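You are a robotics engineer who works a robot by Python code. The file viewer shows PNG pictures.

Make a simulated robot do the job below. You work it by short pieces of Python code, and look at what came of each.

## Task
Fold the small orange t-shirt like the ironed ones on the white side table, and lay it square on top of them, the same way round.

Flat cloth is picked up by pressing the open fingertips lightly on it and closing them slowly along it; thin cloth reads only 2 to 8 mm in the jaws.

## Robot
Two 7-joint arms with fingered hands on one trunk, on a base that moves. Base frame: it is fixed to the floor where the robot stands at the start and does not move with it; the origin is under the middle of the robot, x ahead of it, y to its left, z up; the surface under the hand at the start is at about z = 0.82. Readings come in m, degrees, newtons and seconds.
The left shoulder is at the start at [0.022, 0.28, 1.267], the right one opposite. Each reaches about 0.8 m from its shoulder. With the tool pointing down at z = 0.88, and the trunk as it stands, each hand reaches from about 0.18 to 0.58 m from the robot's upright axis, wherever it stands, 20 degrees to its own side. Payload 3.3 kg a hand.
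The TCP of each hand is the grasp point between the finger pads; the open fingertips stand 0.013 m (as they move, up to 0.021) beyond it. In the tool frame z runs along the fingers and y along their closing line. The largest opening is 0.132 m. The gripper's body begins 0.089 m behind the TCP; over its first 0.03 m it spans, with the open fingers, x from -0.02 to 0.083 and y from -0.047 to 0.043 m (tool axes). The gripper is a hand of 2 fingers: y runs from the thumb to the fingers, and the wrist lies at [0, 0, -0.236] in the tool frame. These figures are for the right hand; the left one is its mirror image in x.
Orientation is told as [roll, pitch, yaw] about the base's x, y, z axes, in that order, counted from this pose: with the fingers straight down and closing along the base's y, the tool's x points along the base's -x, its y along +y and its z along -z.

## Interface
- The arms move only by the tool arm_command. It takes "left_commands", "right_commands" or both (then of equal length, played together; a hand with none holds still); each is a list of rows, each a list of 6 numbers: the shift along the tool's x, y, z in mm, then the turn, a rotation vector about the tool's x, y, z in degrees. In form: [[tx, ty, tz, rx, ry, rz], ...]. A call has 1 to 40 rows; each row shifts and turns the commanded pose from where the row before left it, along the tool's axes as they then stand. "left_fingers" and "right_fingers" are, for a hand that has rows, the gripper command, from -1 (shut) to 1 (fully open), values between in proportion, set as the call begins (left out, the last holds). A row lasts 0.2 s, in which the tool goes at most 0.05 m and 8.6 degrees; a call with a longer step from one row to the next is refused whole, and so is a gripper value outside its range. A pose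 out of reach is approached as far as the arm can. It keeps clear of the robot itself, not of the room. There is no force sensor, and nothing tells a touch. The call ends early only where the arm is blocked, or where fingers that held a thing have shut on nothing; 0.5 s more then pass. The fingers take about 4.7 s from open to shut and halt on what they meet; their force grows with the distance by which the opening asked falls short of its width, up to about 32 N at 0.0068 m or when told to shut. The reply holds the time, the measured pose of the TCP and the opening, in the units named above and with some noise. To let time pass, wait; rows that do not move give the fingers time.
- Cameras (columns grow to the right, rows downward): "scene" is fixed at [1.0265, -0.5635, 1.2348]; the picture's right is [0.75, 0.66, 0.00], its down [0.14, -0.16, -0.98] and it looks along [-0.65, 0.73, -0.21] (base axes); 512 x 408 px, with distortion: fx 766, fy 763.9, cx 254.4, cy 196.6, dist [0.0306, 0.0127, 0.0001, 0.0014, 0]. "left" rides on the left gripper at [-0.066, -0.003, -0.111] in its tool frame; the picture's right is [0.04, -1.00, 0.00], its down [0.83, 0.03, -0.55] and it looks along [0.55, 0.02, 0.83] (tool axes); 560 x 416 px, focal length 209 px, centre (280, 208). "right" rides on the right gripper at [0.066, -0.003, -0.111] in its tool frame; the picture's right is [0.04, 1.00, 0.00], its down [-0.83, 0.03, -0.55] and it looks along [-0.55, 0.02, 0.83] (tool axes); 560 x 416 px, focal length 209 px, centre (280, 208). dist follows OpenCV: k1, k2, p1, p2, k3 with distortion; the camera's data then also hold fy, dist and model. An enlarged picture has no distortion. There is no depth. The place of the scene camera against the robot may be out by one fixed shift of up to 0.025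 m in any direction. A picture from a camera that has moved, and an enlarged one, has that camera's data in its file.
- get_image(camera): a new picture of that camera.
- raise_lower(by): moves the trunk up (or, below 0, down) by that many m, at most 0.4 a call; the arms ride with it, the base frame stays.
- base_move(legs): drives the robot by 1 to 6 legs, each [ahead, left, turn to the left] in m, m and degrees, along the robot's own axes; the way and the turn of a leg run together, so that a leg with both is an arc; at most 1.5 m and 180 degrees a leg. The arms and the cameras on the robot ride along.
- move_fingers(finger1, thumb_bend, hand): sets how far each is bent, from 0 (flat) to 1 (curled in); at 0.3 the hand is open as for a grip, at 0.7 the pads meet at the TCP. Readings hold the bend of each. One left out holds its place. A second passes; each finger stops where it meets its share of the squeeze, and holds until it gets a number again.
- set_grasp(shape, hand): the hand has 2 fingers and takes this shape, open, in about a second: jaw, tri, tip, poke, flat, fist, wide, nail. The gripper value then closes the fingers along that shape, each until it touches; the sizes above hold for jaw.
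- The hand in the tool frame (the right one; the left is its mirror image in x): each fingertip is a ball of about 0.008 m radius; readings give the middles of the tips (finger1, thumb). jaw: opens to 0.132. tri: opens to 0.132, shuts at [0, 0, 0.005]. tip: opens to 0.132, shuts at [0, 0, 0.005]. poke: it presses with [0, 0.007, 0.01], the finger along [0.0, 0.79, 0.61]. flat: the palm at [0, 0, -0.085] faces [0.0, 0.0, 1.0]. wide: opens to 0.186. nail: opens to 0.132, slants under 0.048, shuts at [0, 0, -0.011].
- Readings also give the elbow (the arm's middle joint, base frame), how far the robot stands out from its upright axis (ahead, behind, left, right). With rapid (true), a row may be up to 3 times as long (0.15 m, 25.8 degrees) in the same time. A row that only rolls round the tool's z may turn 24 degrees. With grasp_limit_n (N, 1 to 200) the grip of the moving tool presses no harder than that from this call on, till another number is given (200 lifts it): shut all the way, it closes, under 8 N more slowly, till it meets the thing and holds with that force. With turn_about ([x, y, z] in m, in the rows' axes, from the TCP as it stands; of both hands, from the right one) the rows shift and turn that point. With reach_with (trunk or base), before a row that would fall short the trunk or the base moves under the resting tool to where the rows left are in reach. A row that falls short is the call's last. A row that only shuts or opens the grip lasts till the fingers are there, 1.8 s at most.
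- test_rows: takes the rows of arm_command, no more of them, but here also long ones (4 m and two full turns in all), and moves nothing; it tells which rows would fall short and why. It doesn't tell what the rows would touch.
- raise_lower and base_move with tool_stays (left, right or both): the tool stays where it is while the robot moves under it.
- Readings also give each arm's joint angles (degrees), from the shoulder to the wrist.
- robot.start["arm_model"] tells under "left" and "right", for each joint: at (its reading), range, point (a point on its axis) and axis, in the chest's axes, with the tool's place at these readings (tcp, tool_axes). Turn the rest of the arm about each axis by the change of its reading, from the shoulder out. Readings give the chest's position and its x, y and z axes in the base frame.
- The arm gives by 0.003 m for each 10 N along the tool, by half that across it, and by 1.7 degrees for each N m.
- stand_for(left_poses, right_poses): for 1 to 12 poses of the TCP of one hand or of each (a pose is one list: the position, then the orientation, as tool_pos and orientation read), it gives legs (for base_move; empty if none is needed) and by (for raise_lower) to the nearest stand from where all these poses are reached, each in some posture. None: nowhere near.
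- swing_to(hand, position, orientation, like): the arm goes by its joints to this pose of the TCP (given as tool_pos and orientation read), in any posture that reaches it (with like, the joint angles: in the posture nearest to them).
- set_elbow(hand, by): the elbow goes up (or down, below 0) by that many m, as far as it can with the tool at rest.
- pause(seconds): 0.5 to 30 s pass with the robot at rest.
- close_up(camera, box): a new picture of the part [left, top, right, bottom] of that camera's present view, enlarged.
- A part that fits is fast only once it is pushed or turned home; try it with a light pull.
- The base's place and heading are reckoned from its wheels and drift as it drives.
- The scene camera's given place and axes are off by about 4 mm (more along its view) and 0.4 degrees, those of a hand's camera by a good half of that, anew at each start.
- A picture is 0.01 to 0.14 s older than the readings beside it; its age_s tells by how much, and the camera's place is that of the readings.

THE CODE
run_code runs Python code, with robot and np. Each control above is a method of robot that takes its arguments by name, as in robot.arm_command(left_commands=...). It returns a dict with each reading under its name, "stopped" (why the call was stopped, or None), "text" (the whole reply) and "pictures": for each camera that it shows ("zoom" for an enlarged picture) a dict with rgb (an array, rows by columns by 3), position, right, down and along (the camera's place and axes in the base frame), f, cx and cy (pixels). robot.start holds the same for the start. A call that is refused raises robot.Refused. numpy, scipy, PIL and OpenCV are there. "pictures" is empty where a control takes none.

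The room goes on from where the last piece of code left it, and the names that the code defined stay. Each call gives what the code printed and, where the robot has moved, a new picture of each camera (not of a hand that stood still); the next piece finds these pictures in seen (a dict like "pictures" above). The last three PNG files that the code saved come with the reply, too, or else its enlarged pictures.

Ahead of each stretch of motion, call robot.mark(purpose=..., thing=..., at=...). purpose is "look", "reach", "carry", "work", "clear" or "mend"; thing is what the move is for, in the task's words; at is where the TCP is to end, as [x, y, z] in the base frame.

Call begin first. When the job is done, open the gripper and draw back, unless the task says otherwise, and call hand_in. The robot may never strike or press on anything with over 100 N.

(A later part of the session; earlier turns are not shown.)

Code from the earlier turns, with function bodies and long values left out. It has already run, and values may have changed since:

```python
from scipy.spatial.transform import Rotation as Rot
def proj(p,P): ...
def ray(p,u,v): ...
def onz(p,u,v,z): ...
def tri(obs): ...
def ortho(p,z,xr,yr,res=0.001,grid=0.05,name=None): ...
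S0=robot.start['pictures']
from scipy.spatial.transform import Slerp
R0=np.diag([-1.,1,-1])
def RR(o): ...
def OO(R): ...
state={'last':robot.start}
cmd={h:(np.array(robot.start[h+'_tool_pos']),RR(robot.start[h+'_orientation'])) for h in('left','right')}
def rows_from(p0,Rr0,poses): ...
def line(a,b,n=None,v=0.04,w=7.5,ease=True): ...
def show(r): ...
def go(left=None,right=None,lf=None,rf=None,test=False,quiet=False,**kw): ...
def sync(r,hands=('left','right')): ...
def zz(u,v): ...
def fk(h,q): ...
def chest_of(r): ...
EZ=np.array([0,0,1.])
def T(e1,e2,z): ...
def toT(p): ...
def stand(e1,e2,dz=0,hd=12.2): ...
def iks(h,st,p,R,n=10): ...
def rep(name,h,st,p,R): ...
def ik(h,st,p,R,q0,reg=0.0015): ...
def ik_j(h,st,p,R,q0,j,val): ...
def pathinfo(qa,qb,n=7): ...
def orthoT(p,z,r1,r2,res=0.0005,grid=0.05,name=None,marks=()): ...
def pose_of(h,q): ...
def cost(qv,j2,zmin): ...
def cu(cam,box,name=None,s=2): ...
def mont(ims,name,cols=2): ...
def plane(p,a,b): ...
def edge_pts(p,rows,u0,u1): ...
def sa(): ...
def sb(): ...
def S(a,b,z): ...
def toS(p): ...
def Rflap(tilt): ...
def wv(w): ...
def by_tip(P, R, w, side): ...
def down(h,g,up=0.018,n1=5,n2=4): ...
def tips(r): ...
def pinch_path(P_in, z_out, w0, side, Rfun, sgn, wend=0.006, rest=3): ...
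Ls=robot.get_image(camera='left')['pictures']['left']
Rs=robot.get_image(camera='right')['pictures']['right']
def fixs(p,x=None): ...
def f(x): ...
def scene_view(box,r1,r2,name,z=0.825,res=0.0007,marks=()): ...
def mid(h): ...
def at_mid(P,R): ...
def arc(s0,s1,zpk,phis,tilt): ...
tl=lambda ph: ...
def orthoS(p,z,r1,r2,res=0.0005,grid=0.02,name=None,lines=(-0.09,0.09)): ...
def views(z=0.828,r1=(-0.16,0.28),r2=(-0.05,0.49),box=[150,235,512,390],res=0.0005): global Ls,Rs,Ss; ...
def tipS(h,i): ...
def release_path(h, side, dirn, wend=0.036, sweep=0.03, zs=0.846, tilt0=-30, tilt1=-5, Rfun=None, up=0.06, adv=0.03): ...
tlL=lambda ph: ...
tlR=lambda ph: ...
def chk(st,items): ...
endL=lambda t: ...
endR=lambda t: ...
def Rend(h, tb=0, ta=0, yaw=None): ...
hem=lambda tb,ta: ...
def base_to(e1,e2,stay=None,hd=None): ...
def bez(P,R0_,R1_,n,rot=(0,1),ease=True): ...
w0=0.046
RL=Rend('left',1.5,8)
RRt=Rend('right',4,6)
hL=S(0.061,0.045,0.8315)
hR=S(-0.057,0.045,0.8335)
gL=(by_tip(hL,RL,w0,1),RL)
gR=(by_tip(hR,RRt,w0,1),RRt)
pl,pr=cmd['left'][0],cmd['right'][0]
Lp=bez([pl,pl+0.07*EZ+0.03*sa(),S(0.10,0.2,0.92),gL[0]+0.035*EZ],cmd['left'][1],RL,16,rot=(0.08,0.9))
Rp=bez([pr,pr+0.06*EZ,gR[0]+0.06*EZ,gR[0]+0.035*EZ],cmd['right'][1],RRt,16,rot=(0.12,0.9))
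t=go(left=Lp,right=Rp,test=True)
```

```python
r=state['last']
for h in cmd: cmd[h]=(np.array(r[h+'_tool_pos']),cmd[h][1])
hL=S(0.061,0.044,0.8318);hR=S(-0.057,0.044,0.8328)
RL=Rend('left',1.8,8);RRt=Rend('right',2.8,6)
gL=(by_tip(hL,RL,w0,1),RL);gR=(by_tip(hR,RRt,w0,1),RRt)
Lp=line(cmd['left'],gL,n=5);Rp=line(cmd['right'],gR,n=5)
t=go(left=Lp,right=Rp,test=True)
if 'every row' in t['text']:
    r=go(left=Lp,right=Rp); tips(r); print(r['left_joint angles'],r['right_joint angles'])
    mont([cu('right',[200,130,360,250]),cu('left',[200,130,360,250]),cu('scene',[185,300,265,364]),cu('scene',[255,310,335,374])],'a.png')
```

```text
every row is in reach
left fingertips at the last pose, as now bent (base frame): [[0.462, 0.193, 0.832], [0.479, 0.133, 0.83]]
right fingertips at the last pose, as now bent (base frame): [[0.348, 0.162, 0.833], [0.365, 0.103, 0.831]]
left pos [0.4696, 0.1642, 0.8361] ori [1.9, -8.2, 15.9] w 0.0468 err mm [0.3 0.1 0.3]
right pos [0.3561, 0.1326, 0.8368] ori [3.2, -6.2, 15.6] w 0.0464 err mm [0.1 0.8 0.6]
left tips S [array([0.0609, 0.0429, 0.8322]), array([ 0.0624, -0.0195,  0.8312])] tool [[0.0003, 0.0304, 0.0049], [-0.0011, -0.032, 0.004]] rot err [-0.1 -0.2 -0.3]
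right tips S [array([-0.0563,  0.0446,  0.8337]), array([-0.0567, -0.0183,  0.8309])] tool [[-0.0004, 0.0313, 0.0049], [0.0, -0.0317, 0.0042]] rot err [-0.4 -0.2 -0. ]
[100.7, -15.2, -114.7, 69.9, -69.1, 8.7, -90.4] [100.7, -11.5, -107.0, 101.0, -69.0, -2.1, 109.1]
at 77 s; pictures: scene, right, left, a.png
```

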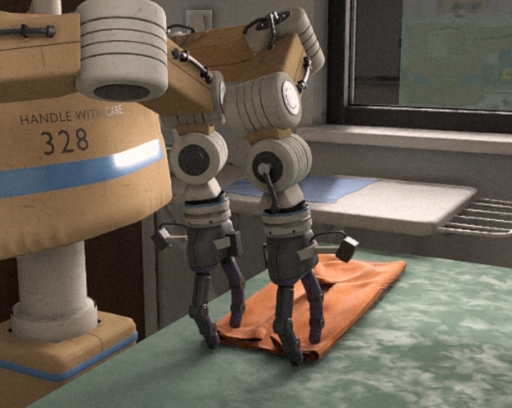

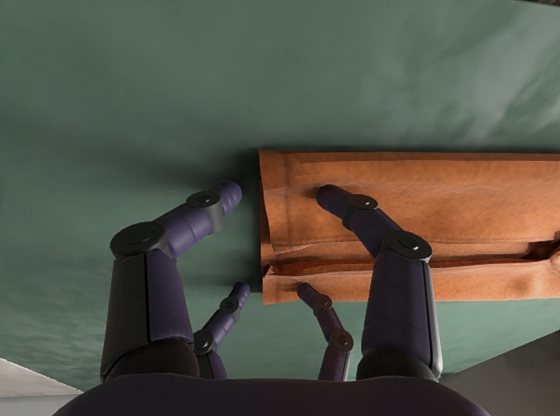

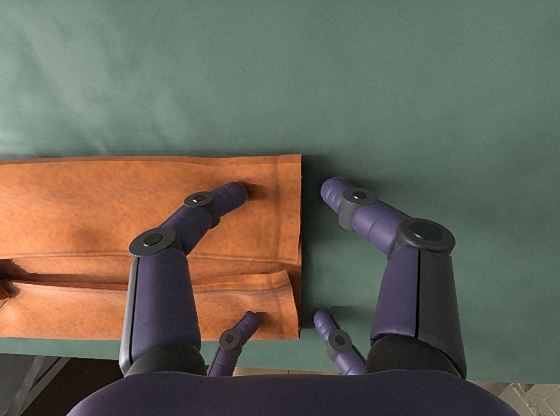

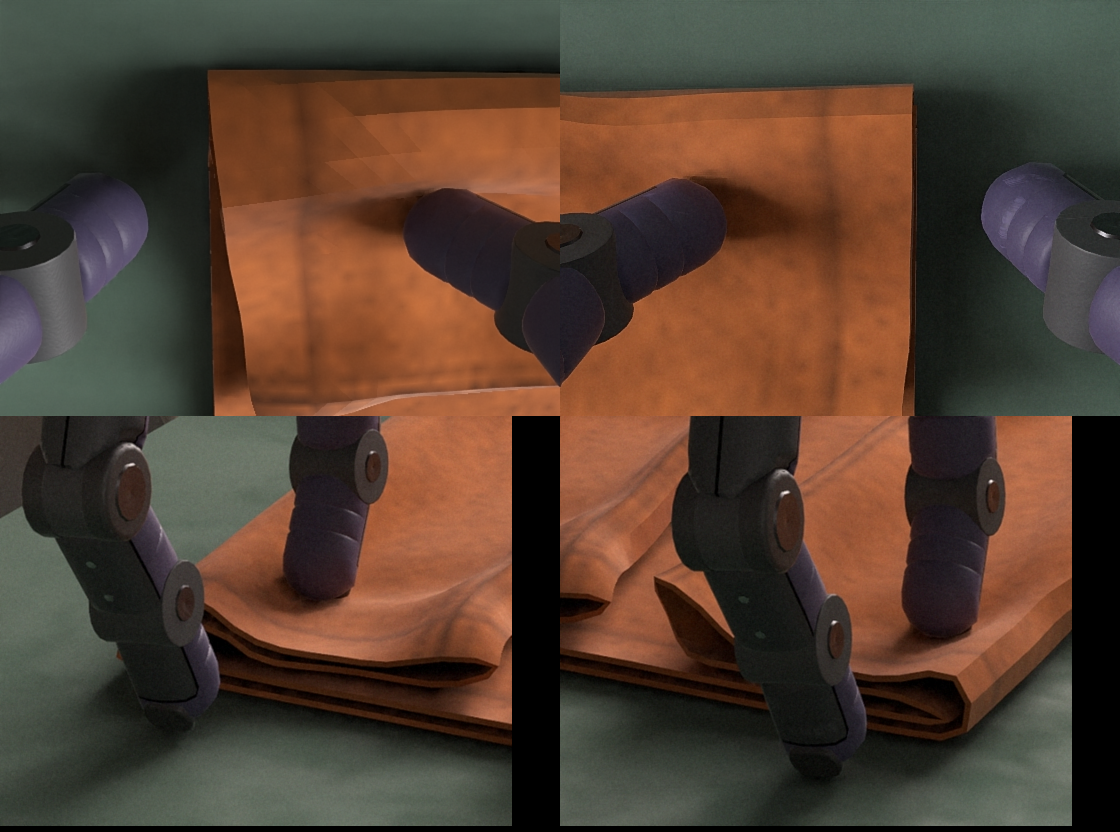

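```python
def pinch2(P_in,R,z_out,w0,side,wend=0.004,rest=2):
    out=[];n=int(np.ceil((w0-wend)/0.0056))
    for k in range(1,n+1):
        w=max(w0-0.0056*k,wend); p=by_tip(P_in,R,w,side); o=p+R@np.array([0,-side*(w/2+0.0085),0.005])
        out.append((p+(z_out-o[2])*EZ,R))
    return out+[out[-1]]*rest
Lp=pinch2(hL,RL,0.8288,w0,1);Rp=pinch2(hR,RRt,0.8287,w0,1)
t=go(left=Lp,right=Rp,test=True)
if 'every row' in t['text']:
    robot.mark(purpose='reach',thing='the t-shirt: pinch the hem',at=list(Rp[-1][0]))
    r=go(left=Lp,right=Rp,lf=-1,rf=-1); tips(r)
    m1=[cu('right',[200,130,360,250]),cu('left',[200,130,360,250]),cu('scene',[195,295,275,359]),cu('scene',[260,305,340,369])]; mont(m1,'a.png')
```

```text
every row is in reach
left fingertips at the last pose, as now bent (base frame): [[0.456, 0.213, 0.83], [0.473, 0.153, 0.829]]
right fingertips at the last pose, as now bent (base frame): [[0.343, 0.183, 0.831], [0.359, 0.123, 0.829]]
left pos [0.4641, 0.1835, 0.8359] ori [1.8, -7.9, 16.0] w 0.0032 err mm [ 0.6 -0.8  1.8]
right pos [0.3508, 0.1523, 0.8356] ori [3.1, -6.1, 15.6] w 0.0036 err mm [0.5 0.4 1.4]
left tips S [array([0.0614, 0.0417, 0.8324]), array([0.0616, 0.0239, 0.8311])] tool [[-0.0003, 0.0091, 0.0039], [-0.0003, -0.0087, 0.0046]] rot err [-0.   0.1 -0.3]
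right tips S [array([-0.0569,  0.0463,  0.8329]), array([-0.0562,  0.0294,  0.8309])] tool [[0.0004, 0.0127, 0.0034], [-0.0002, -0.0043, 0.0045]] rot err [-0.3 -0.1  0. ]
at 80 s; pictures: scene, right, left, a.png
```

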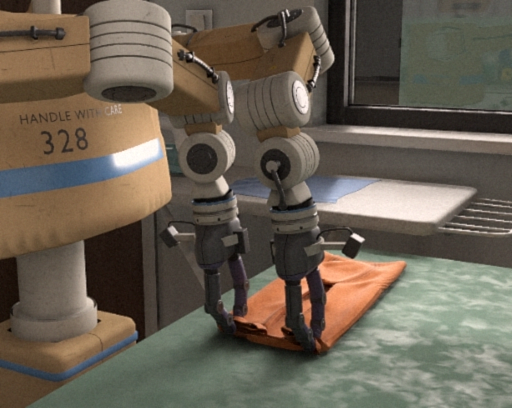

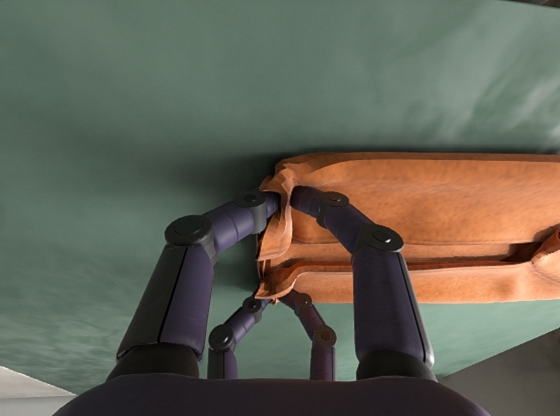

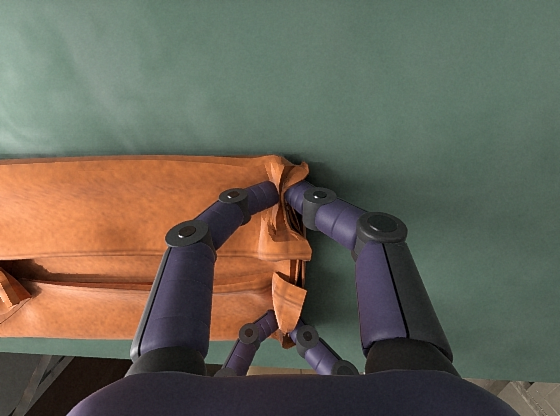

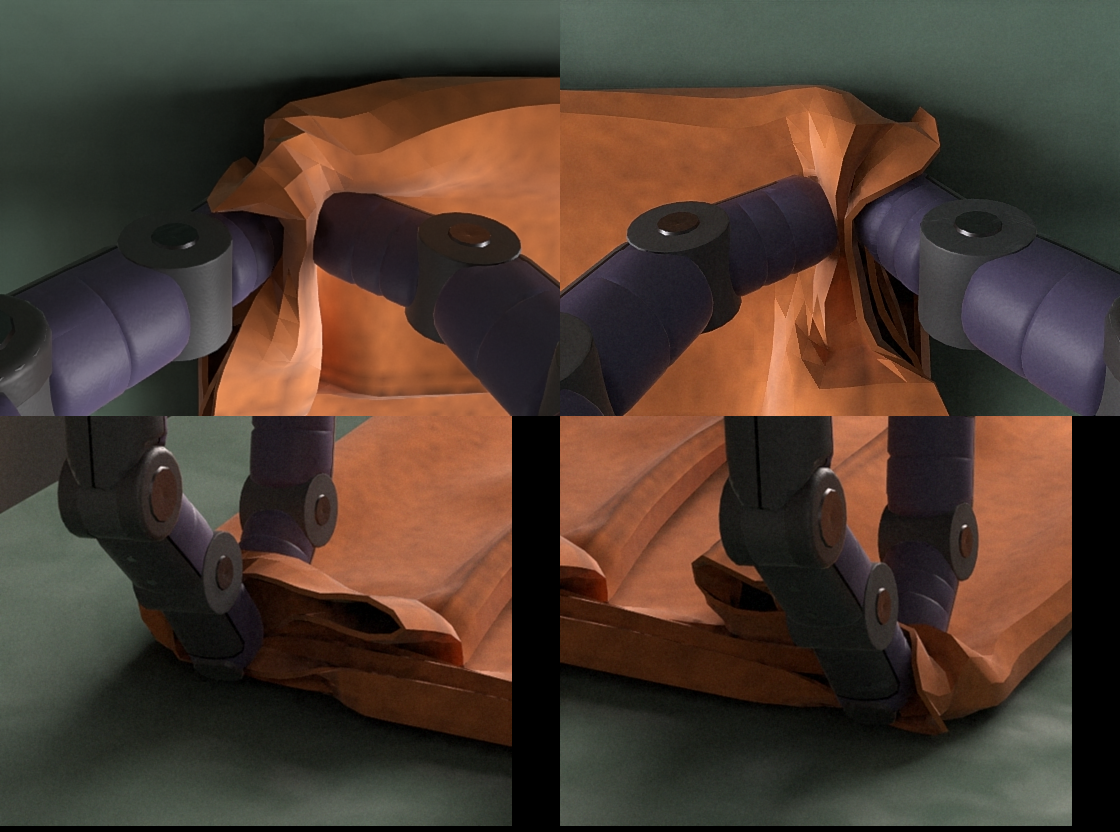

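```python
l0=toS(mid('left'));r0=toS(mid('right'));print(l0,r0)
def drag_path(h,s0,tb0,tb1,ta,n=16):
    pts=bez([S(*s0),S(s0[0],s0[1]-0.01,0.875),S(s0[0],-0.09,0.90),S(s0[0],-0.112,0.992)],R0,R0,n)
    out=[]
    for P,_ in pts:
        k=np.clip((s0[1]-toS(P)[1])/(s0[1]+0.112),0,1); out.append(at_mid(P,Rend(h,tb0+(tb1-tb0)*k,ta)))
    return out
Lp=drag_path('left',l0,1.8,-31,8);Rp=drag_path('right',r0,2.8,3,6)
t=go(left=Lp,right=Rp,test=True)
if 'every row' in t['text']:
    robot.mark(purpose='work',thing='the t-shirt: fold it in half, hem to collar',at=list(Rp[-1][0]))
    r=go(left=Lp,right=Rp); tips(r); print(r['left_joint angles'],r['right_joint angles'])
    views(r1=(-0.16,0.16),r2=(-0.2,0.34),box=[100,235,420,400]); cu('scene',[0,130,400,408],'a.png')
```

```text
[0.061      0.03350518 0.82912981] [-0.057       0.03351254  0.82921292]
every row is in reach
left fingertips at the last pose, as now bent (base frame): [[0.503, 0.052, 0.988], [0.507, 0.038, 0.996]]
right fingertips at the last pose, as now bent (base frame): [[0.387, 0.025, 0.993], [0.392, 0.008, 0.992]]
left pos [0.5043, 0.0463, 0.996] ori [-31.1, -6.6, 20.4] w 0.0023 err mm [ 1.6 -0.7 -0.2]
right pos [0.3907, 0.0112, 0.9961] ori [3.2, -6.1, 15.6] w 0.0029 err mm [ 0.6 -0.8 -0.9]
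left tips S [array([ 0.0625, -0.1047,  0.988 ]), array([ 0.0636, -0.1216,  0.995 ])] tool [[-0.0003, 0.0091, 0.0039], [-0.0009, -0.009, 0.0067]] rot err [-0.2  0.  -0.4]
right tips S [array([-0.0572, -0.1003,  0.9934]), array([-0.0571, -0.1182,  0.9902])] tool [[0.0004, 0.0127, 0.0034], [0.0005, -0.0054, 0.0056]] rot err [-0.2 -0.1 -0. ]
[108.0, -3.2, -93.6, 79.3, -57.1, 8.5, -84.9] [127.4, 17.4, -98.5, 126.0, -70.0, 21.6, 108.3]
at 84 s; pictures: scene, right, left, b.png, c.png, a.png
```

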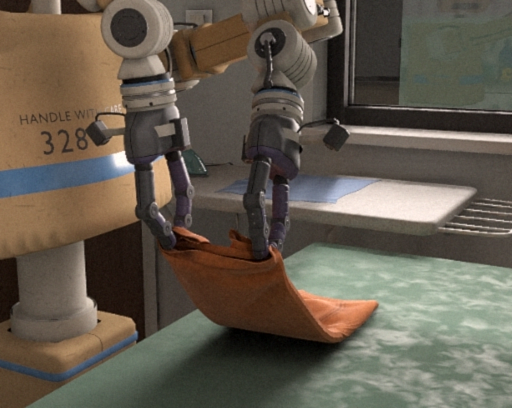

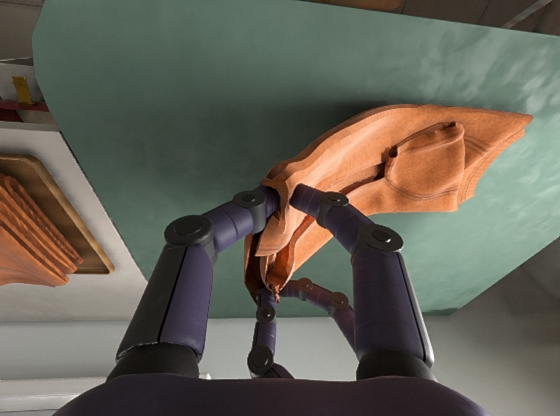

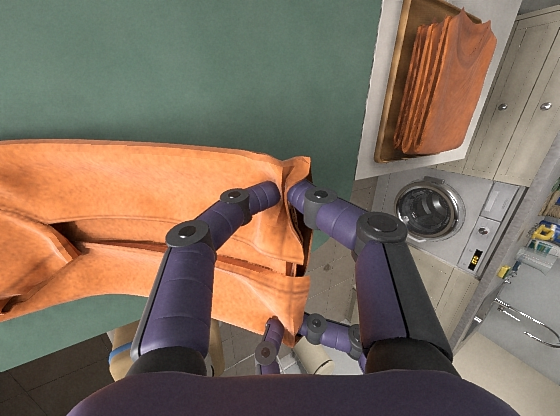

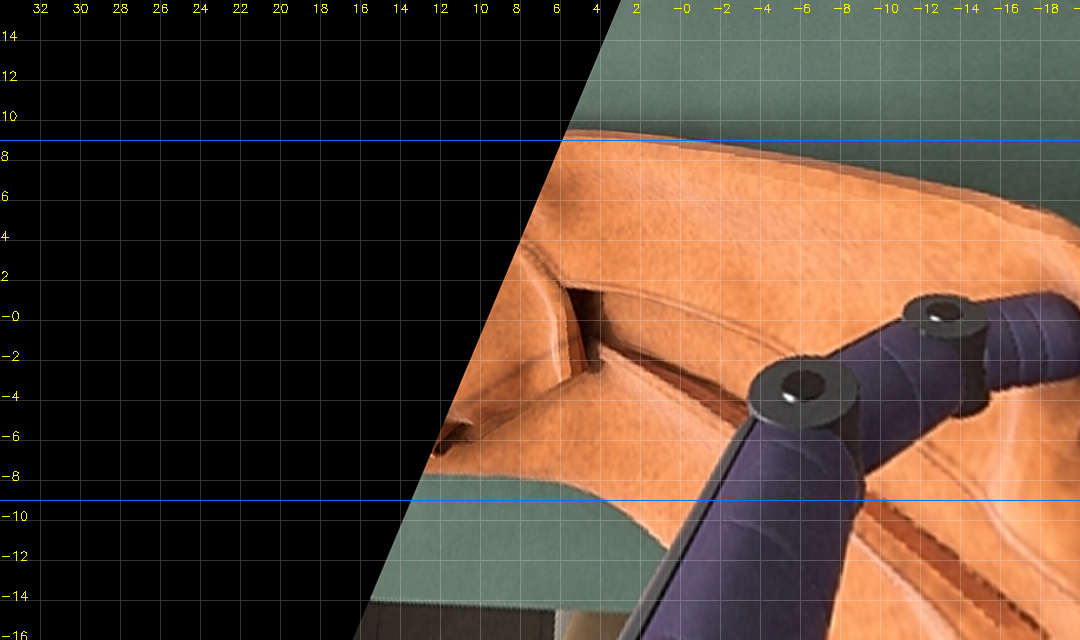

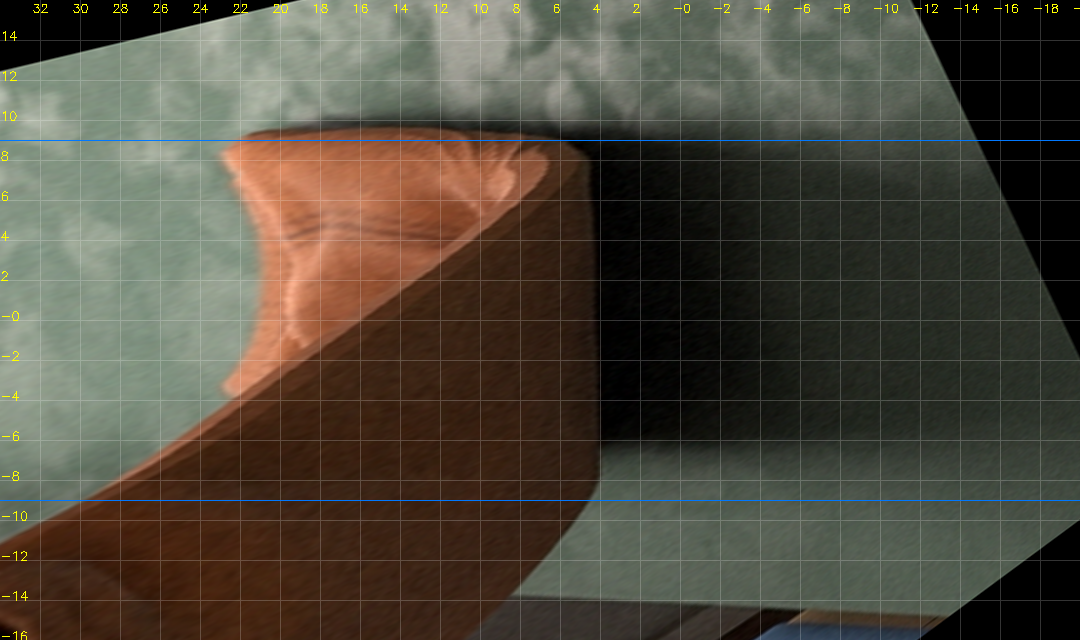

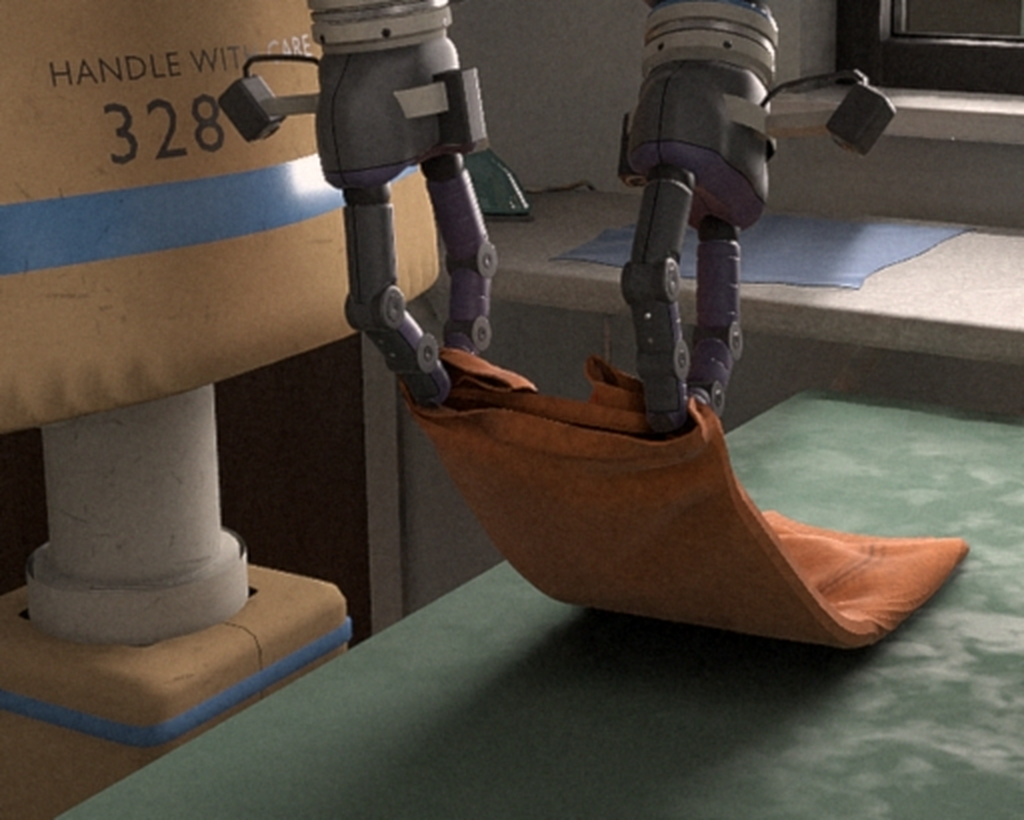

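```python
Rz1=cu('right',[330,80,560,250]); orthoS(Rz1,0.826,(-0.14,0.14),(-0.05,0.30),0.0004,name='a.png')
Z6=cu('left',[350,0,530,170],'b.png'); Z7=cu('right',[0,20,200,290],'c.png'); L7=Ls; R7=Rs
```

```text
at 84 s; pictures: a.png, b.png, c.png
```

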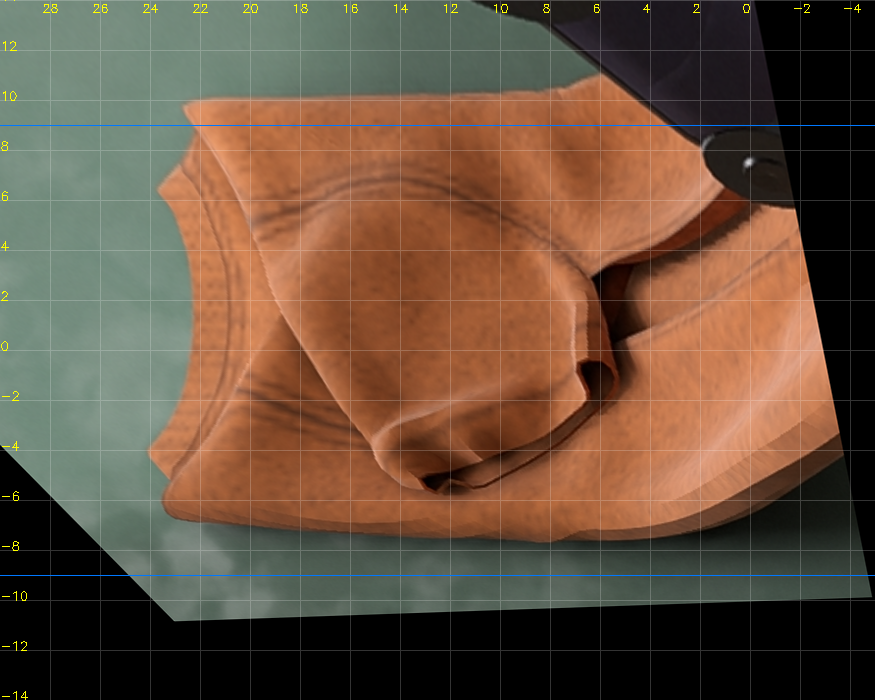

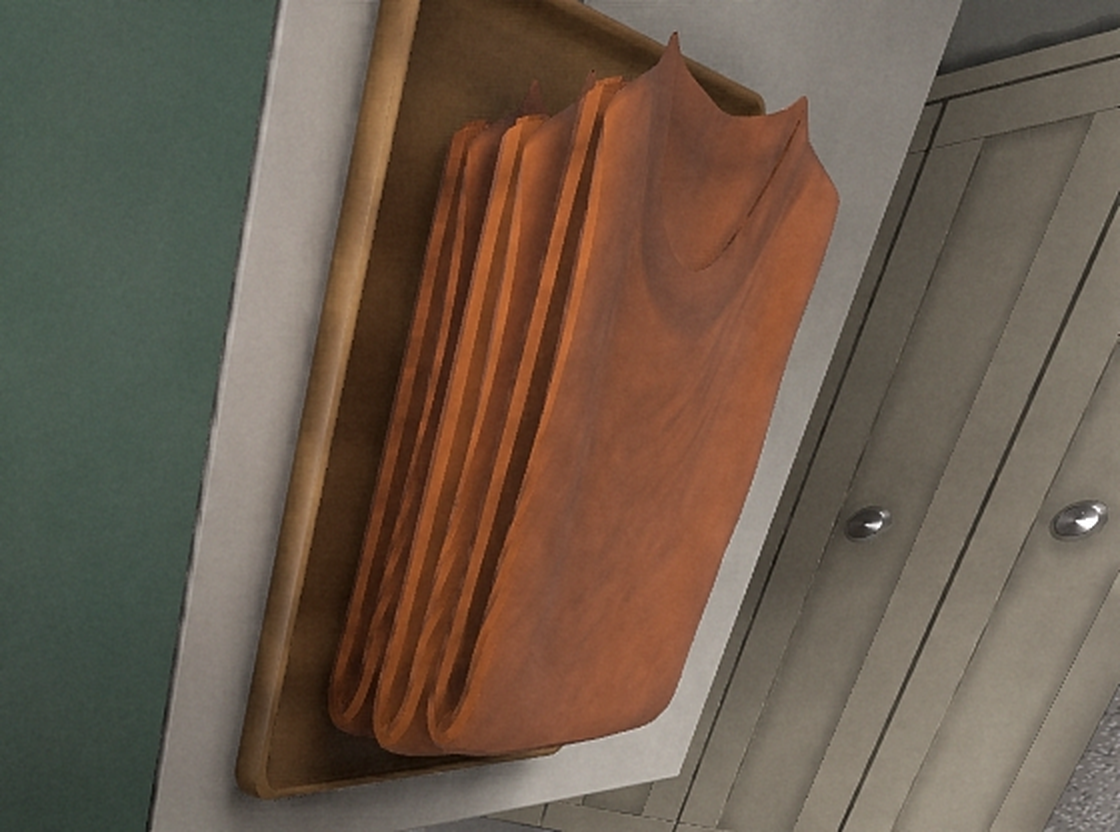

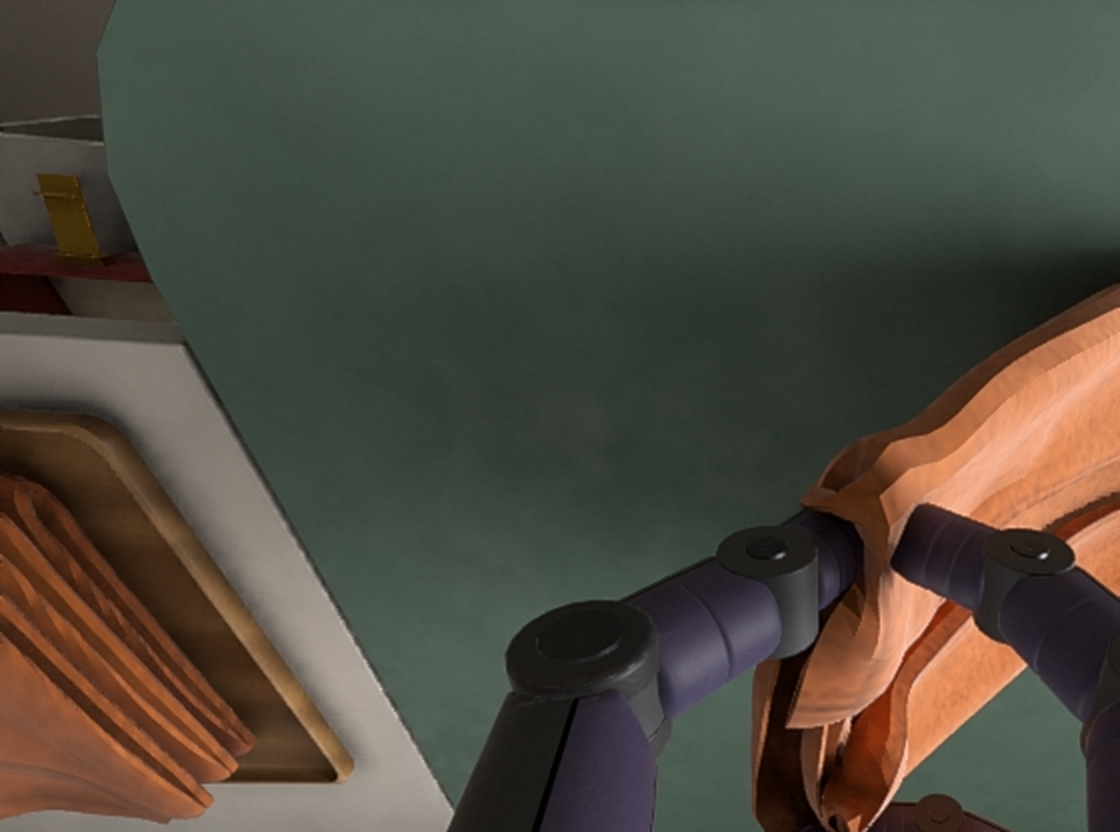

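```python
r=state['last']
for h in cmd: cmd[h]=(np.array(r[h+'_tool_pos']),cmd[h][1])
robot.mark(purpose='work',thing='the t-shirt: fold it in half, hem to collar',at=list(S(-0.047,0.178,0.86)))
r=base_to(0.067,0.208); tips(r)
views(r1=(-0.16,0.16),r2=(-0.2,0.34),box=[100,235,420,400]); cu('scene',[100,160,420,400],'b.png')
```

```text
base T [0.0666 0.2152] 12.8 stopped None
left err [-0.9 -5.7 -0.3] [108.0, -3.1, -93.6, 79.6, -57.0, 8.2, -84.9]
right err [-0.7 -5.6  0.5] [127.4, 17.3, -98.4, 125.9, -70.0, 21.7, 108.3]
left tips S [array([0.0646, 0.0659, 0.9877]), array([0.0647, 0.0489, 0.9962])] tool [[-0.0003, 0.0091, 0.0039], [0.0, -0.0098, 0.0054]] rot err [-0.1 -0.2 -0.4]
right tips S [array([-0.0549,  0.0701,  0.9939]), array([-0.0547,  0.0521,  0.9907])] tool [[0.0004, 0.0127, 0.0034], [0.0005, -0.0054, 0.0056]] rot err [-0.1 -0.1 -0.2]
at 86 s; pictures: scene, right, left, a.png, c.png, b.png
```

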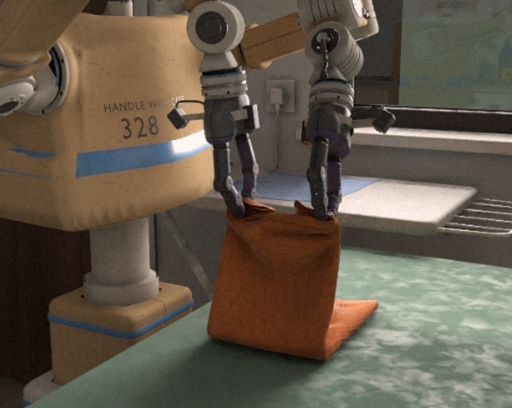

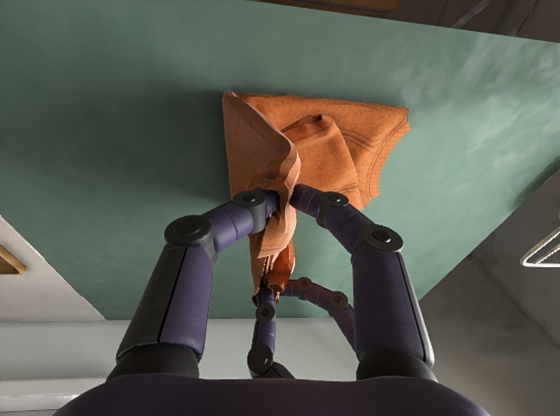

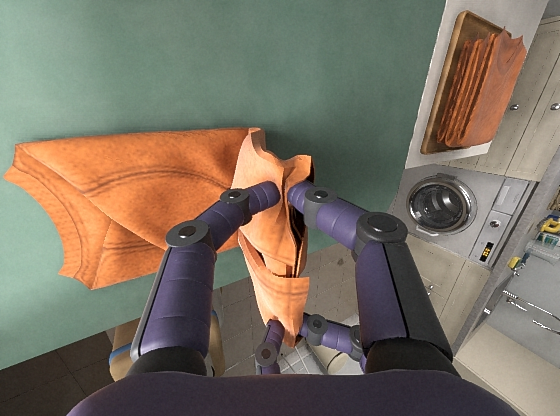

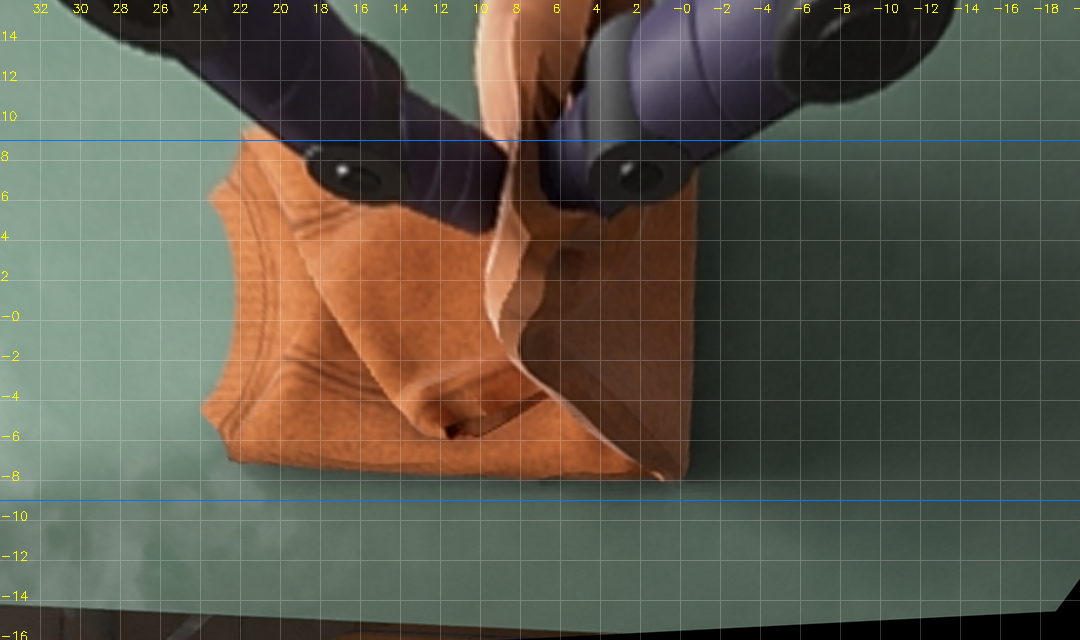

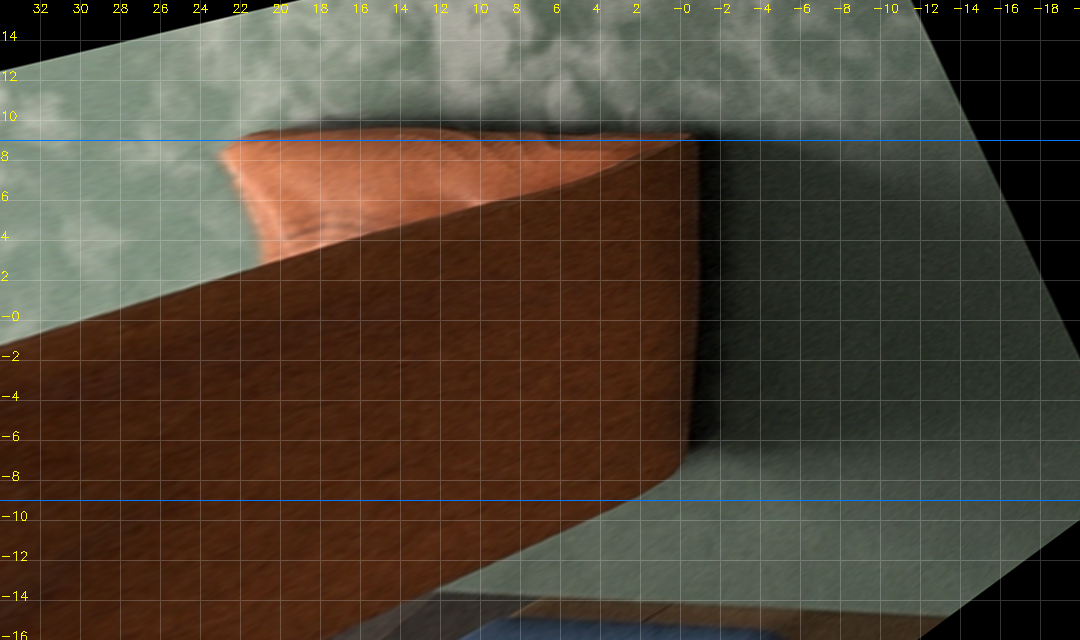

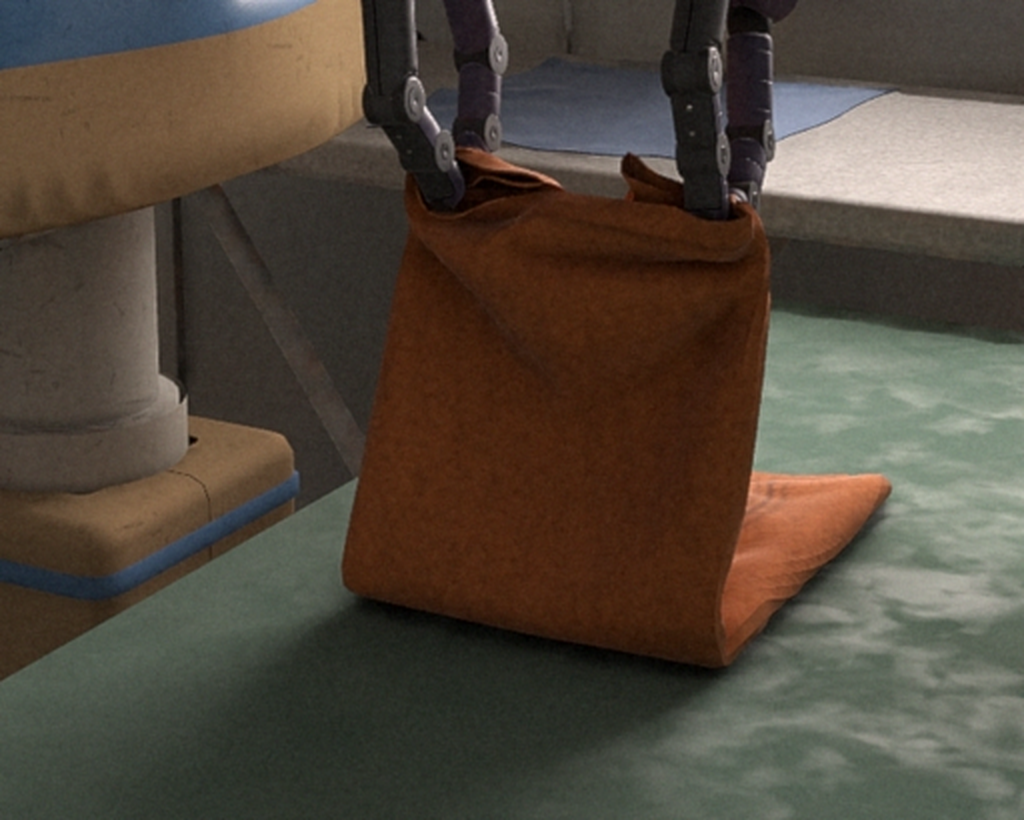

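```python
def cam_tcp(h):
    p=robot.get_image(camera=h)['pictures'][h]; p0_=S0[h]; R00=RR(robot.start[h+'_orientation'])
    Cm=np.stack([p0_['right'],p0_['down'],p0_['along']],1); Cn=np.stack([p['right'],p['down'],p['along']],1)
    R=Cn@Cm.T@R00; off=R00.T@(p0_['position']-np.array(robot.start[h+'_tool_pos'])); return p['position']-R@off,R
r=state['last']
for h in cmd:
    P=np.mean([cam_tcp(h)[0] for _ in range(3)],0); print(h,np.round(P,4),r[h+'_tool_pos']); cmd[h]=(np.array(r[h+'_tool_pos']),cmd[h][1])
l0=toS(mid('left'));r0=toS(mid('right'));print(l0,r0)
def land(h,s0,s1,tb0,tb1,ta,n=12):
    pts=bez([S(*s0),S((s0[0]+s1[0])/2,s0[1]+0.065,s0[2]-0.012),S(s1[0],s1[1]-0.004,s1[2]+0.06),S(*s1)],R0,R0,n)
    return [at_mid(P,Rend(h,tb0+(tb1-tb0)*(k+1)/n,ta)) for k,(P,_) in enumerate(pts)]
l1=np.array([0.070,0.174,0.864]);r1=np.array([-0.048,0.177,0.864])
Lp=land('left',l0,l1,-31,-31,8)
for tb in(-12,-8,-4):
    Rp=land('right',r0,r1,3,tb,6); t=go(left=Lp,right=Rp,test=True)
    if 'every row' in t['text']: break
print(tb,chk(chest_of(r),[('right',Rp[-1]),('left',Lp[-1])]))
```

```text
left [0.4598 0.2098 0.9955] [0.4596, 0.2109, 0.9957]
right [0.3466 0.1748 0.9965] [0.3463, 0.1757, 0.9966]
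[0.06449529 0.05747149 0.99145587] [-0.05429149  0.05746785  0.99163421]
right hand would fall short: row 9, 10, 11, 12 (row 9: the arm would meet the robot's body; short by 0.02 m and 1.0 degrees; no clear posture reaches the last pose from here; it does with the base 0.0 m ahead and 0.1 to the left; it does with the tool turned by [7.0, 13.0, -1.0] degrees about the base axes; with reach_with the robot looks for a place from which the rows are in reach)
left fingertips at the last pose, as now bent (base frame): [[0.431, 0.33, 0.86], [0.436, 0.313, 0.868]]
right fingertips at the last pose, as now bent (base frame): [[0.316, 0.306, 0.863], [0.321, 0.289, 0.865]]
right hand would fall short: row 10, 11, 12 (row 10: the arm would meet the robot's body; short by 0.018 m and 1.0 degrees; the last pose is in reach with the trunk moved by -0.2 m; with reach_with the robot looks for a place from which the rows are in reach)
left fingertips at the last pose, as now bent (base frame): [[0.431, 0.33, 0.86], [0.436, 0.313, 0.868]]
right fingertips at the last pose, as now bent (base frame): [[0.316, 0.306, 0.863], [0.321, 0.288, 0.865]]
every row is in reach
left fingertips at the last pose, as now bent (base frame): [[0.431, 0.33, 0.86], [0.436, 0.313, 0.868]]
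right fingertips at the last pose, as now bent (base frame): [[0.316, 0.306, 0.864], [0.321, 0.288, 0.864]]
-4 [4, 34]
at 86 s; pictures: scene
```

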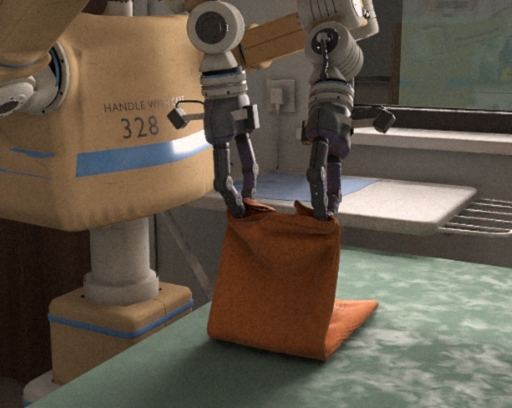

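```python
Rp=land('right',r0,r1,3,-2,5); Lp=land('left',l0,l1,-31,-24,7)
t=go(left=Lp,right=Rp,test=True)
if 'every row' in t['text']:
    robot.mark(purpose='work',thing='the t-shirt: fold it in half, hem to collar',at=list(Rp[-1][0]))
    r=go(left=Lp,right=Rp); tips(r); print(r['left_joint angles'],r['right_joint angles'])
    views(z=0.835,r1=(-0.14,0.14),r2=(-0.08,0.30),box=[100,235,420,400],res=0.0004); cu('scene',[190,240,400,380],'c.png')
```

```text
every row is in reach
left fingertips at the last pose, as now bent (base frame): [[0.431, 0.33, 0.861], [0.436, 0.313, 0.867]]
right fingertips at the last pose, as now bent (base frame): [[0.316, 0.306, 0.865], [0.321, 0.288, 0.864]]
left pos [0.432, 0.3241, 0.8684] ori [-24.1, -6.5, 19.1] w 0.0023 err mm [-1.2  0.1 -0.1]
right pos [0.3192, 0.2933, 0.869] ori [-1.8, -5.1, 16.1] w 0.0032 err mm [-0.4  0.5  0. ]
left tips S [array([0.069 , 0.1832, 0.8612]), array([0.0693, 0.1663, 0.8663])] tool [[-0.0003, 0.0091, 0.0039], [-0.0002, -0.0084, 0.0061]] rot err [-0.1 -0.2 -0.3]
right tips S [array([-0.0488,  0.1903,  0.8652]), array([-0.0487,  0.1722,  0.8635])] tool [[0.0004, 0.0127, 0.0034], [0.0005, -0.0054, 0.0056]] rot err [-0.2 -0.1 -0. ]
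[96.0, 12.4, -102.7, 93.5, -53.5, -1.9, -93.9] [110.5, -15.5, -109.2, 97.8, -67.1, 10.2, 109.8]
at 89 s; pictures: scene, right, left, a.png, b.png, c.png
```

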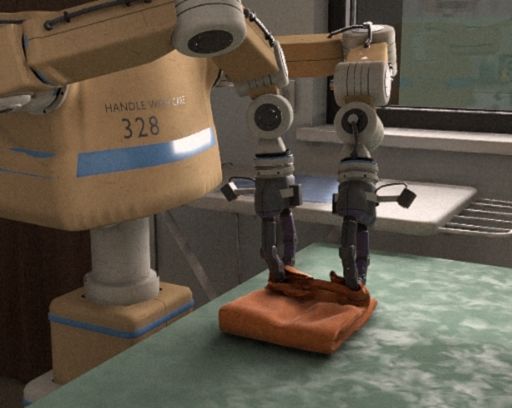

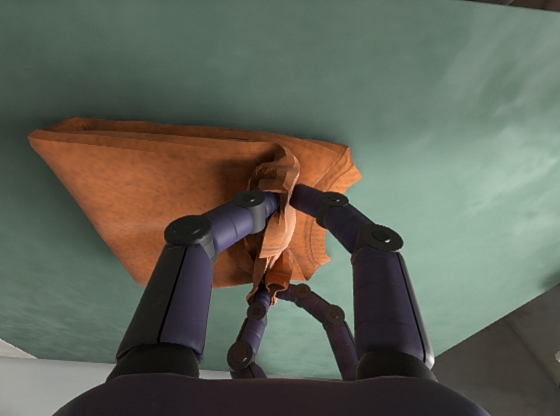

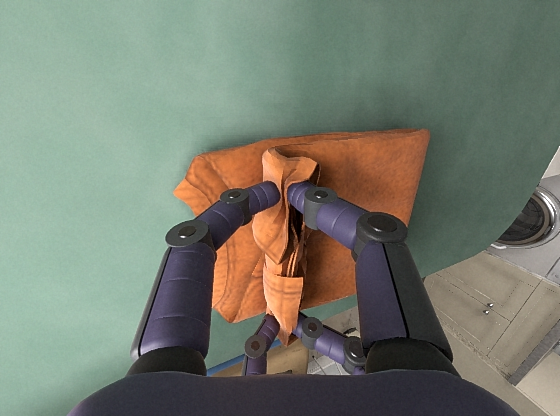

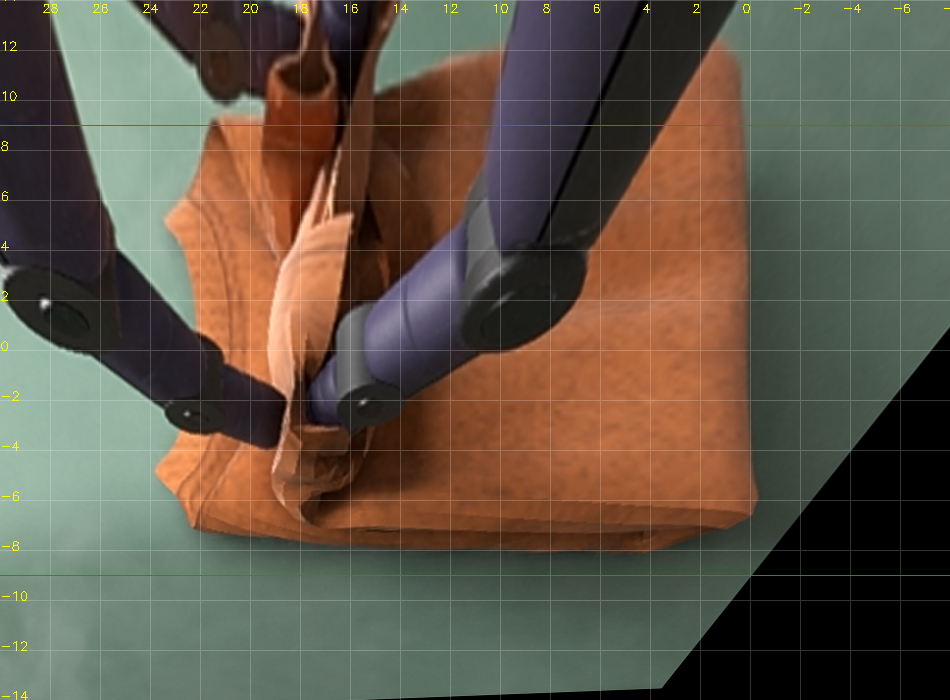

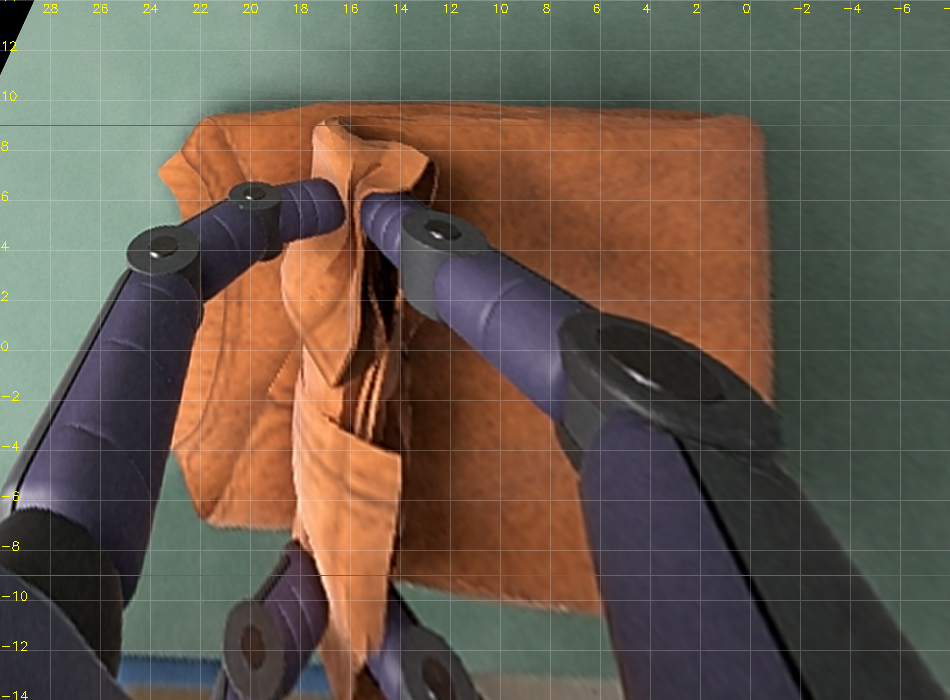

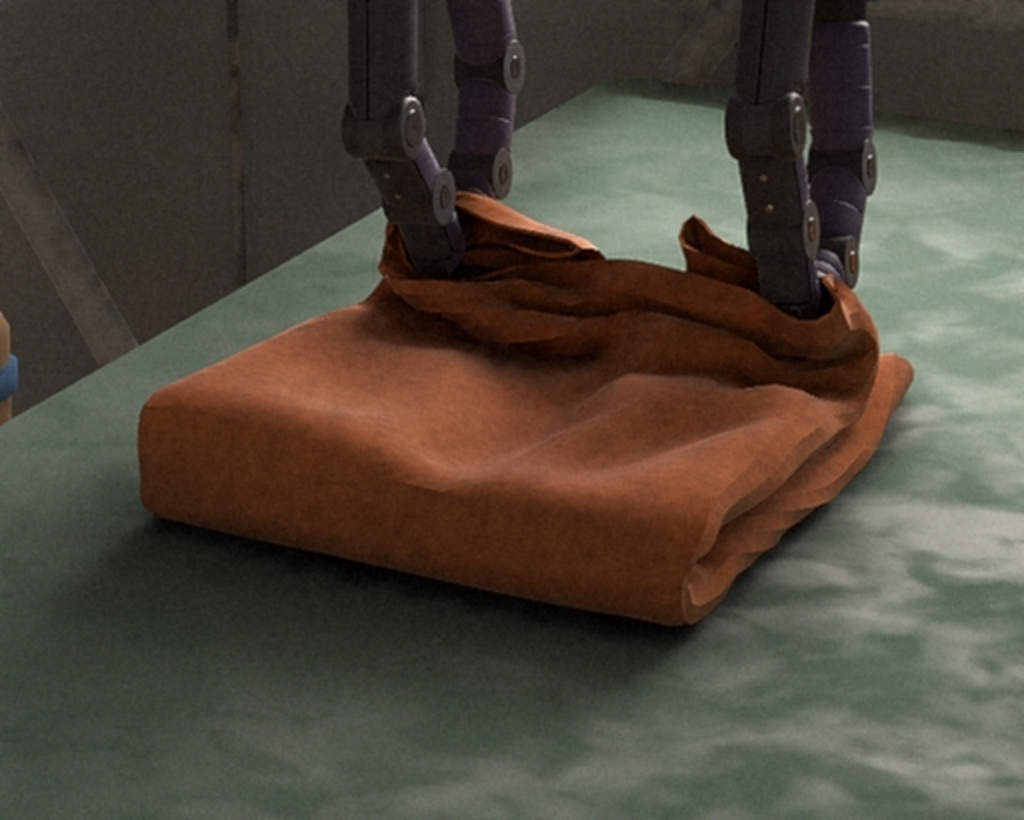

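```python
Lp=release_path('left',-1,sb(),wend=0.028,sweep=0.04,zs=0.862,tilt0=-24,tilt1=-8,Rfun=lambda t:Rend('left',t,7))[:8]
Rp=release_path('right',-1,sb(),wend=0.028,sweep=0.038,zs=0.861,tilt0=-2,tilt1=8,Rfun=lambda t:Rend('right',t,5))[:5]
P=Rp[-1][0]+Rp[-1][1]@np.array([0,-0.0225,0.005])
for k in (1,2,3): Rk=Rend('right',8+2*k,5); Rp.append((by_tip(P+sb()*0.026*k/3+0.001*k*EZ,Rk,0.028,-1),Rk))
t=go(left=Lp,right=Rp,test=True)
if 'every row' in t['text']:
    robot.mark(purpose='clear',thing='the t-shirt: let go of the hem',at=list(Rp[-1][0]))
    r=go(left=Lp,right=Rp,lf=wv(0.028),rf=wv(0.028)); tips(r)
    views(z=0.835,r1=(-0.14,0.14),r2=(-0.08,0.30),box=[100,235,420,400],res=0.0004); cu('scene',[190,240,400,380],'c.png')
```

```text
every row is in reach
left fingertips at the last pose, as now bent (base frame): [[0.415, 0.383, 0.865], [0.421, 0.366, 0.863]]
right fingertips at the last pose, as now bent (base frame): [[0.302, 0.354, 0.874], [0.307, 0.338, 0.868]]
left pos [0.4177, 0.375, 0.869] ori [-2.2, -6.9, 16.8] w 0.0302 err mm [-1.   0.2 -0.2]
right pos [0.3053, 0.3415, 0.8748] ori [14.0, -4.8, 15.1] w 0.0288 err mm [-0.6  0.6  0.5]
left tips S [array([0.069 , 0.2505, 0.8633]), array([0.0693, 0.2064, 0.8655])] tool [[-0.0002, 0.0214, 0.0049], [-0.0001, -0.0228, 0.0044]] rot err [ 0.1  0.1 -0.7]
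right tips S [array([-0.0483,  0.252 ,  0.8742]), array([-0.0483,  0.2065,  0.8649])] tool [[-0.0001, 0.0233, 0.0064], [0.0, -0.0232, 0.0045]] rot err [ 0.   0.1 -0.4]
at 91 s; pictures: scene, right, left, a.png, b.png, c.png
```

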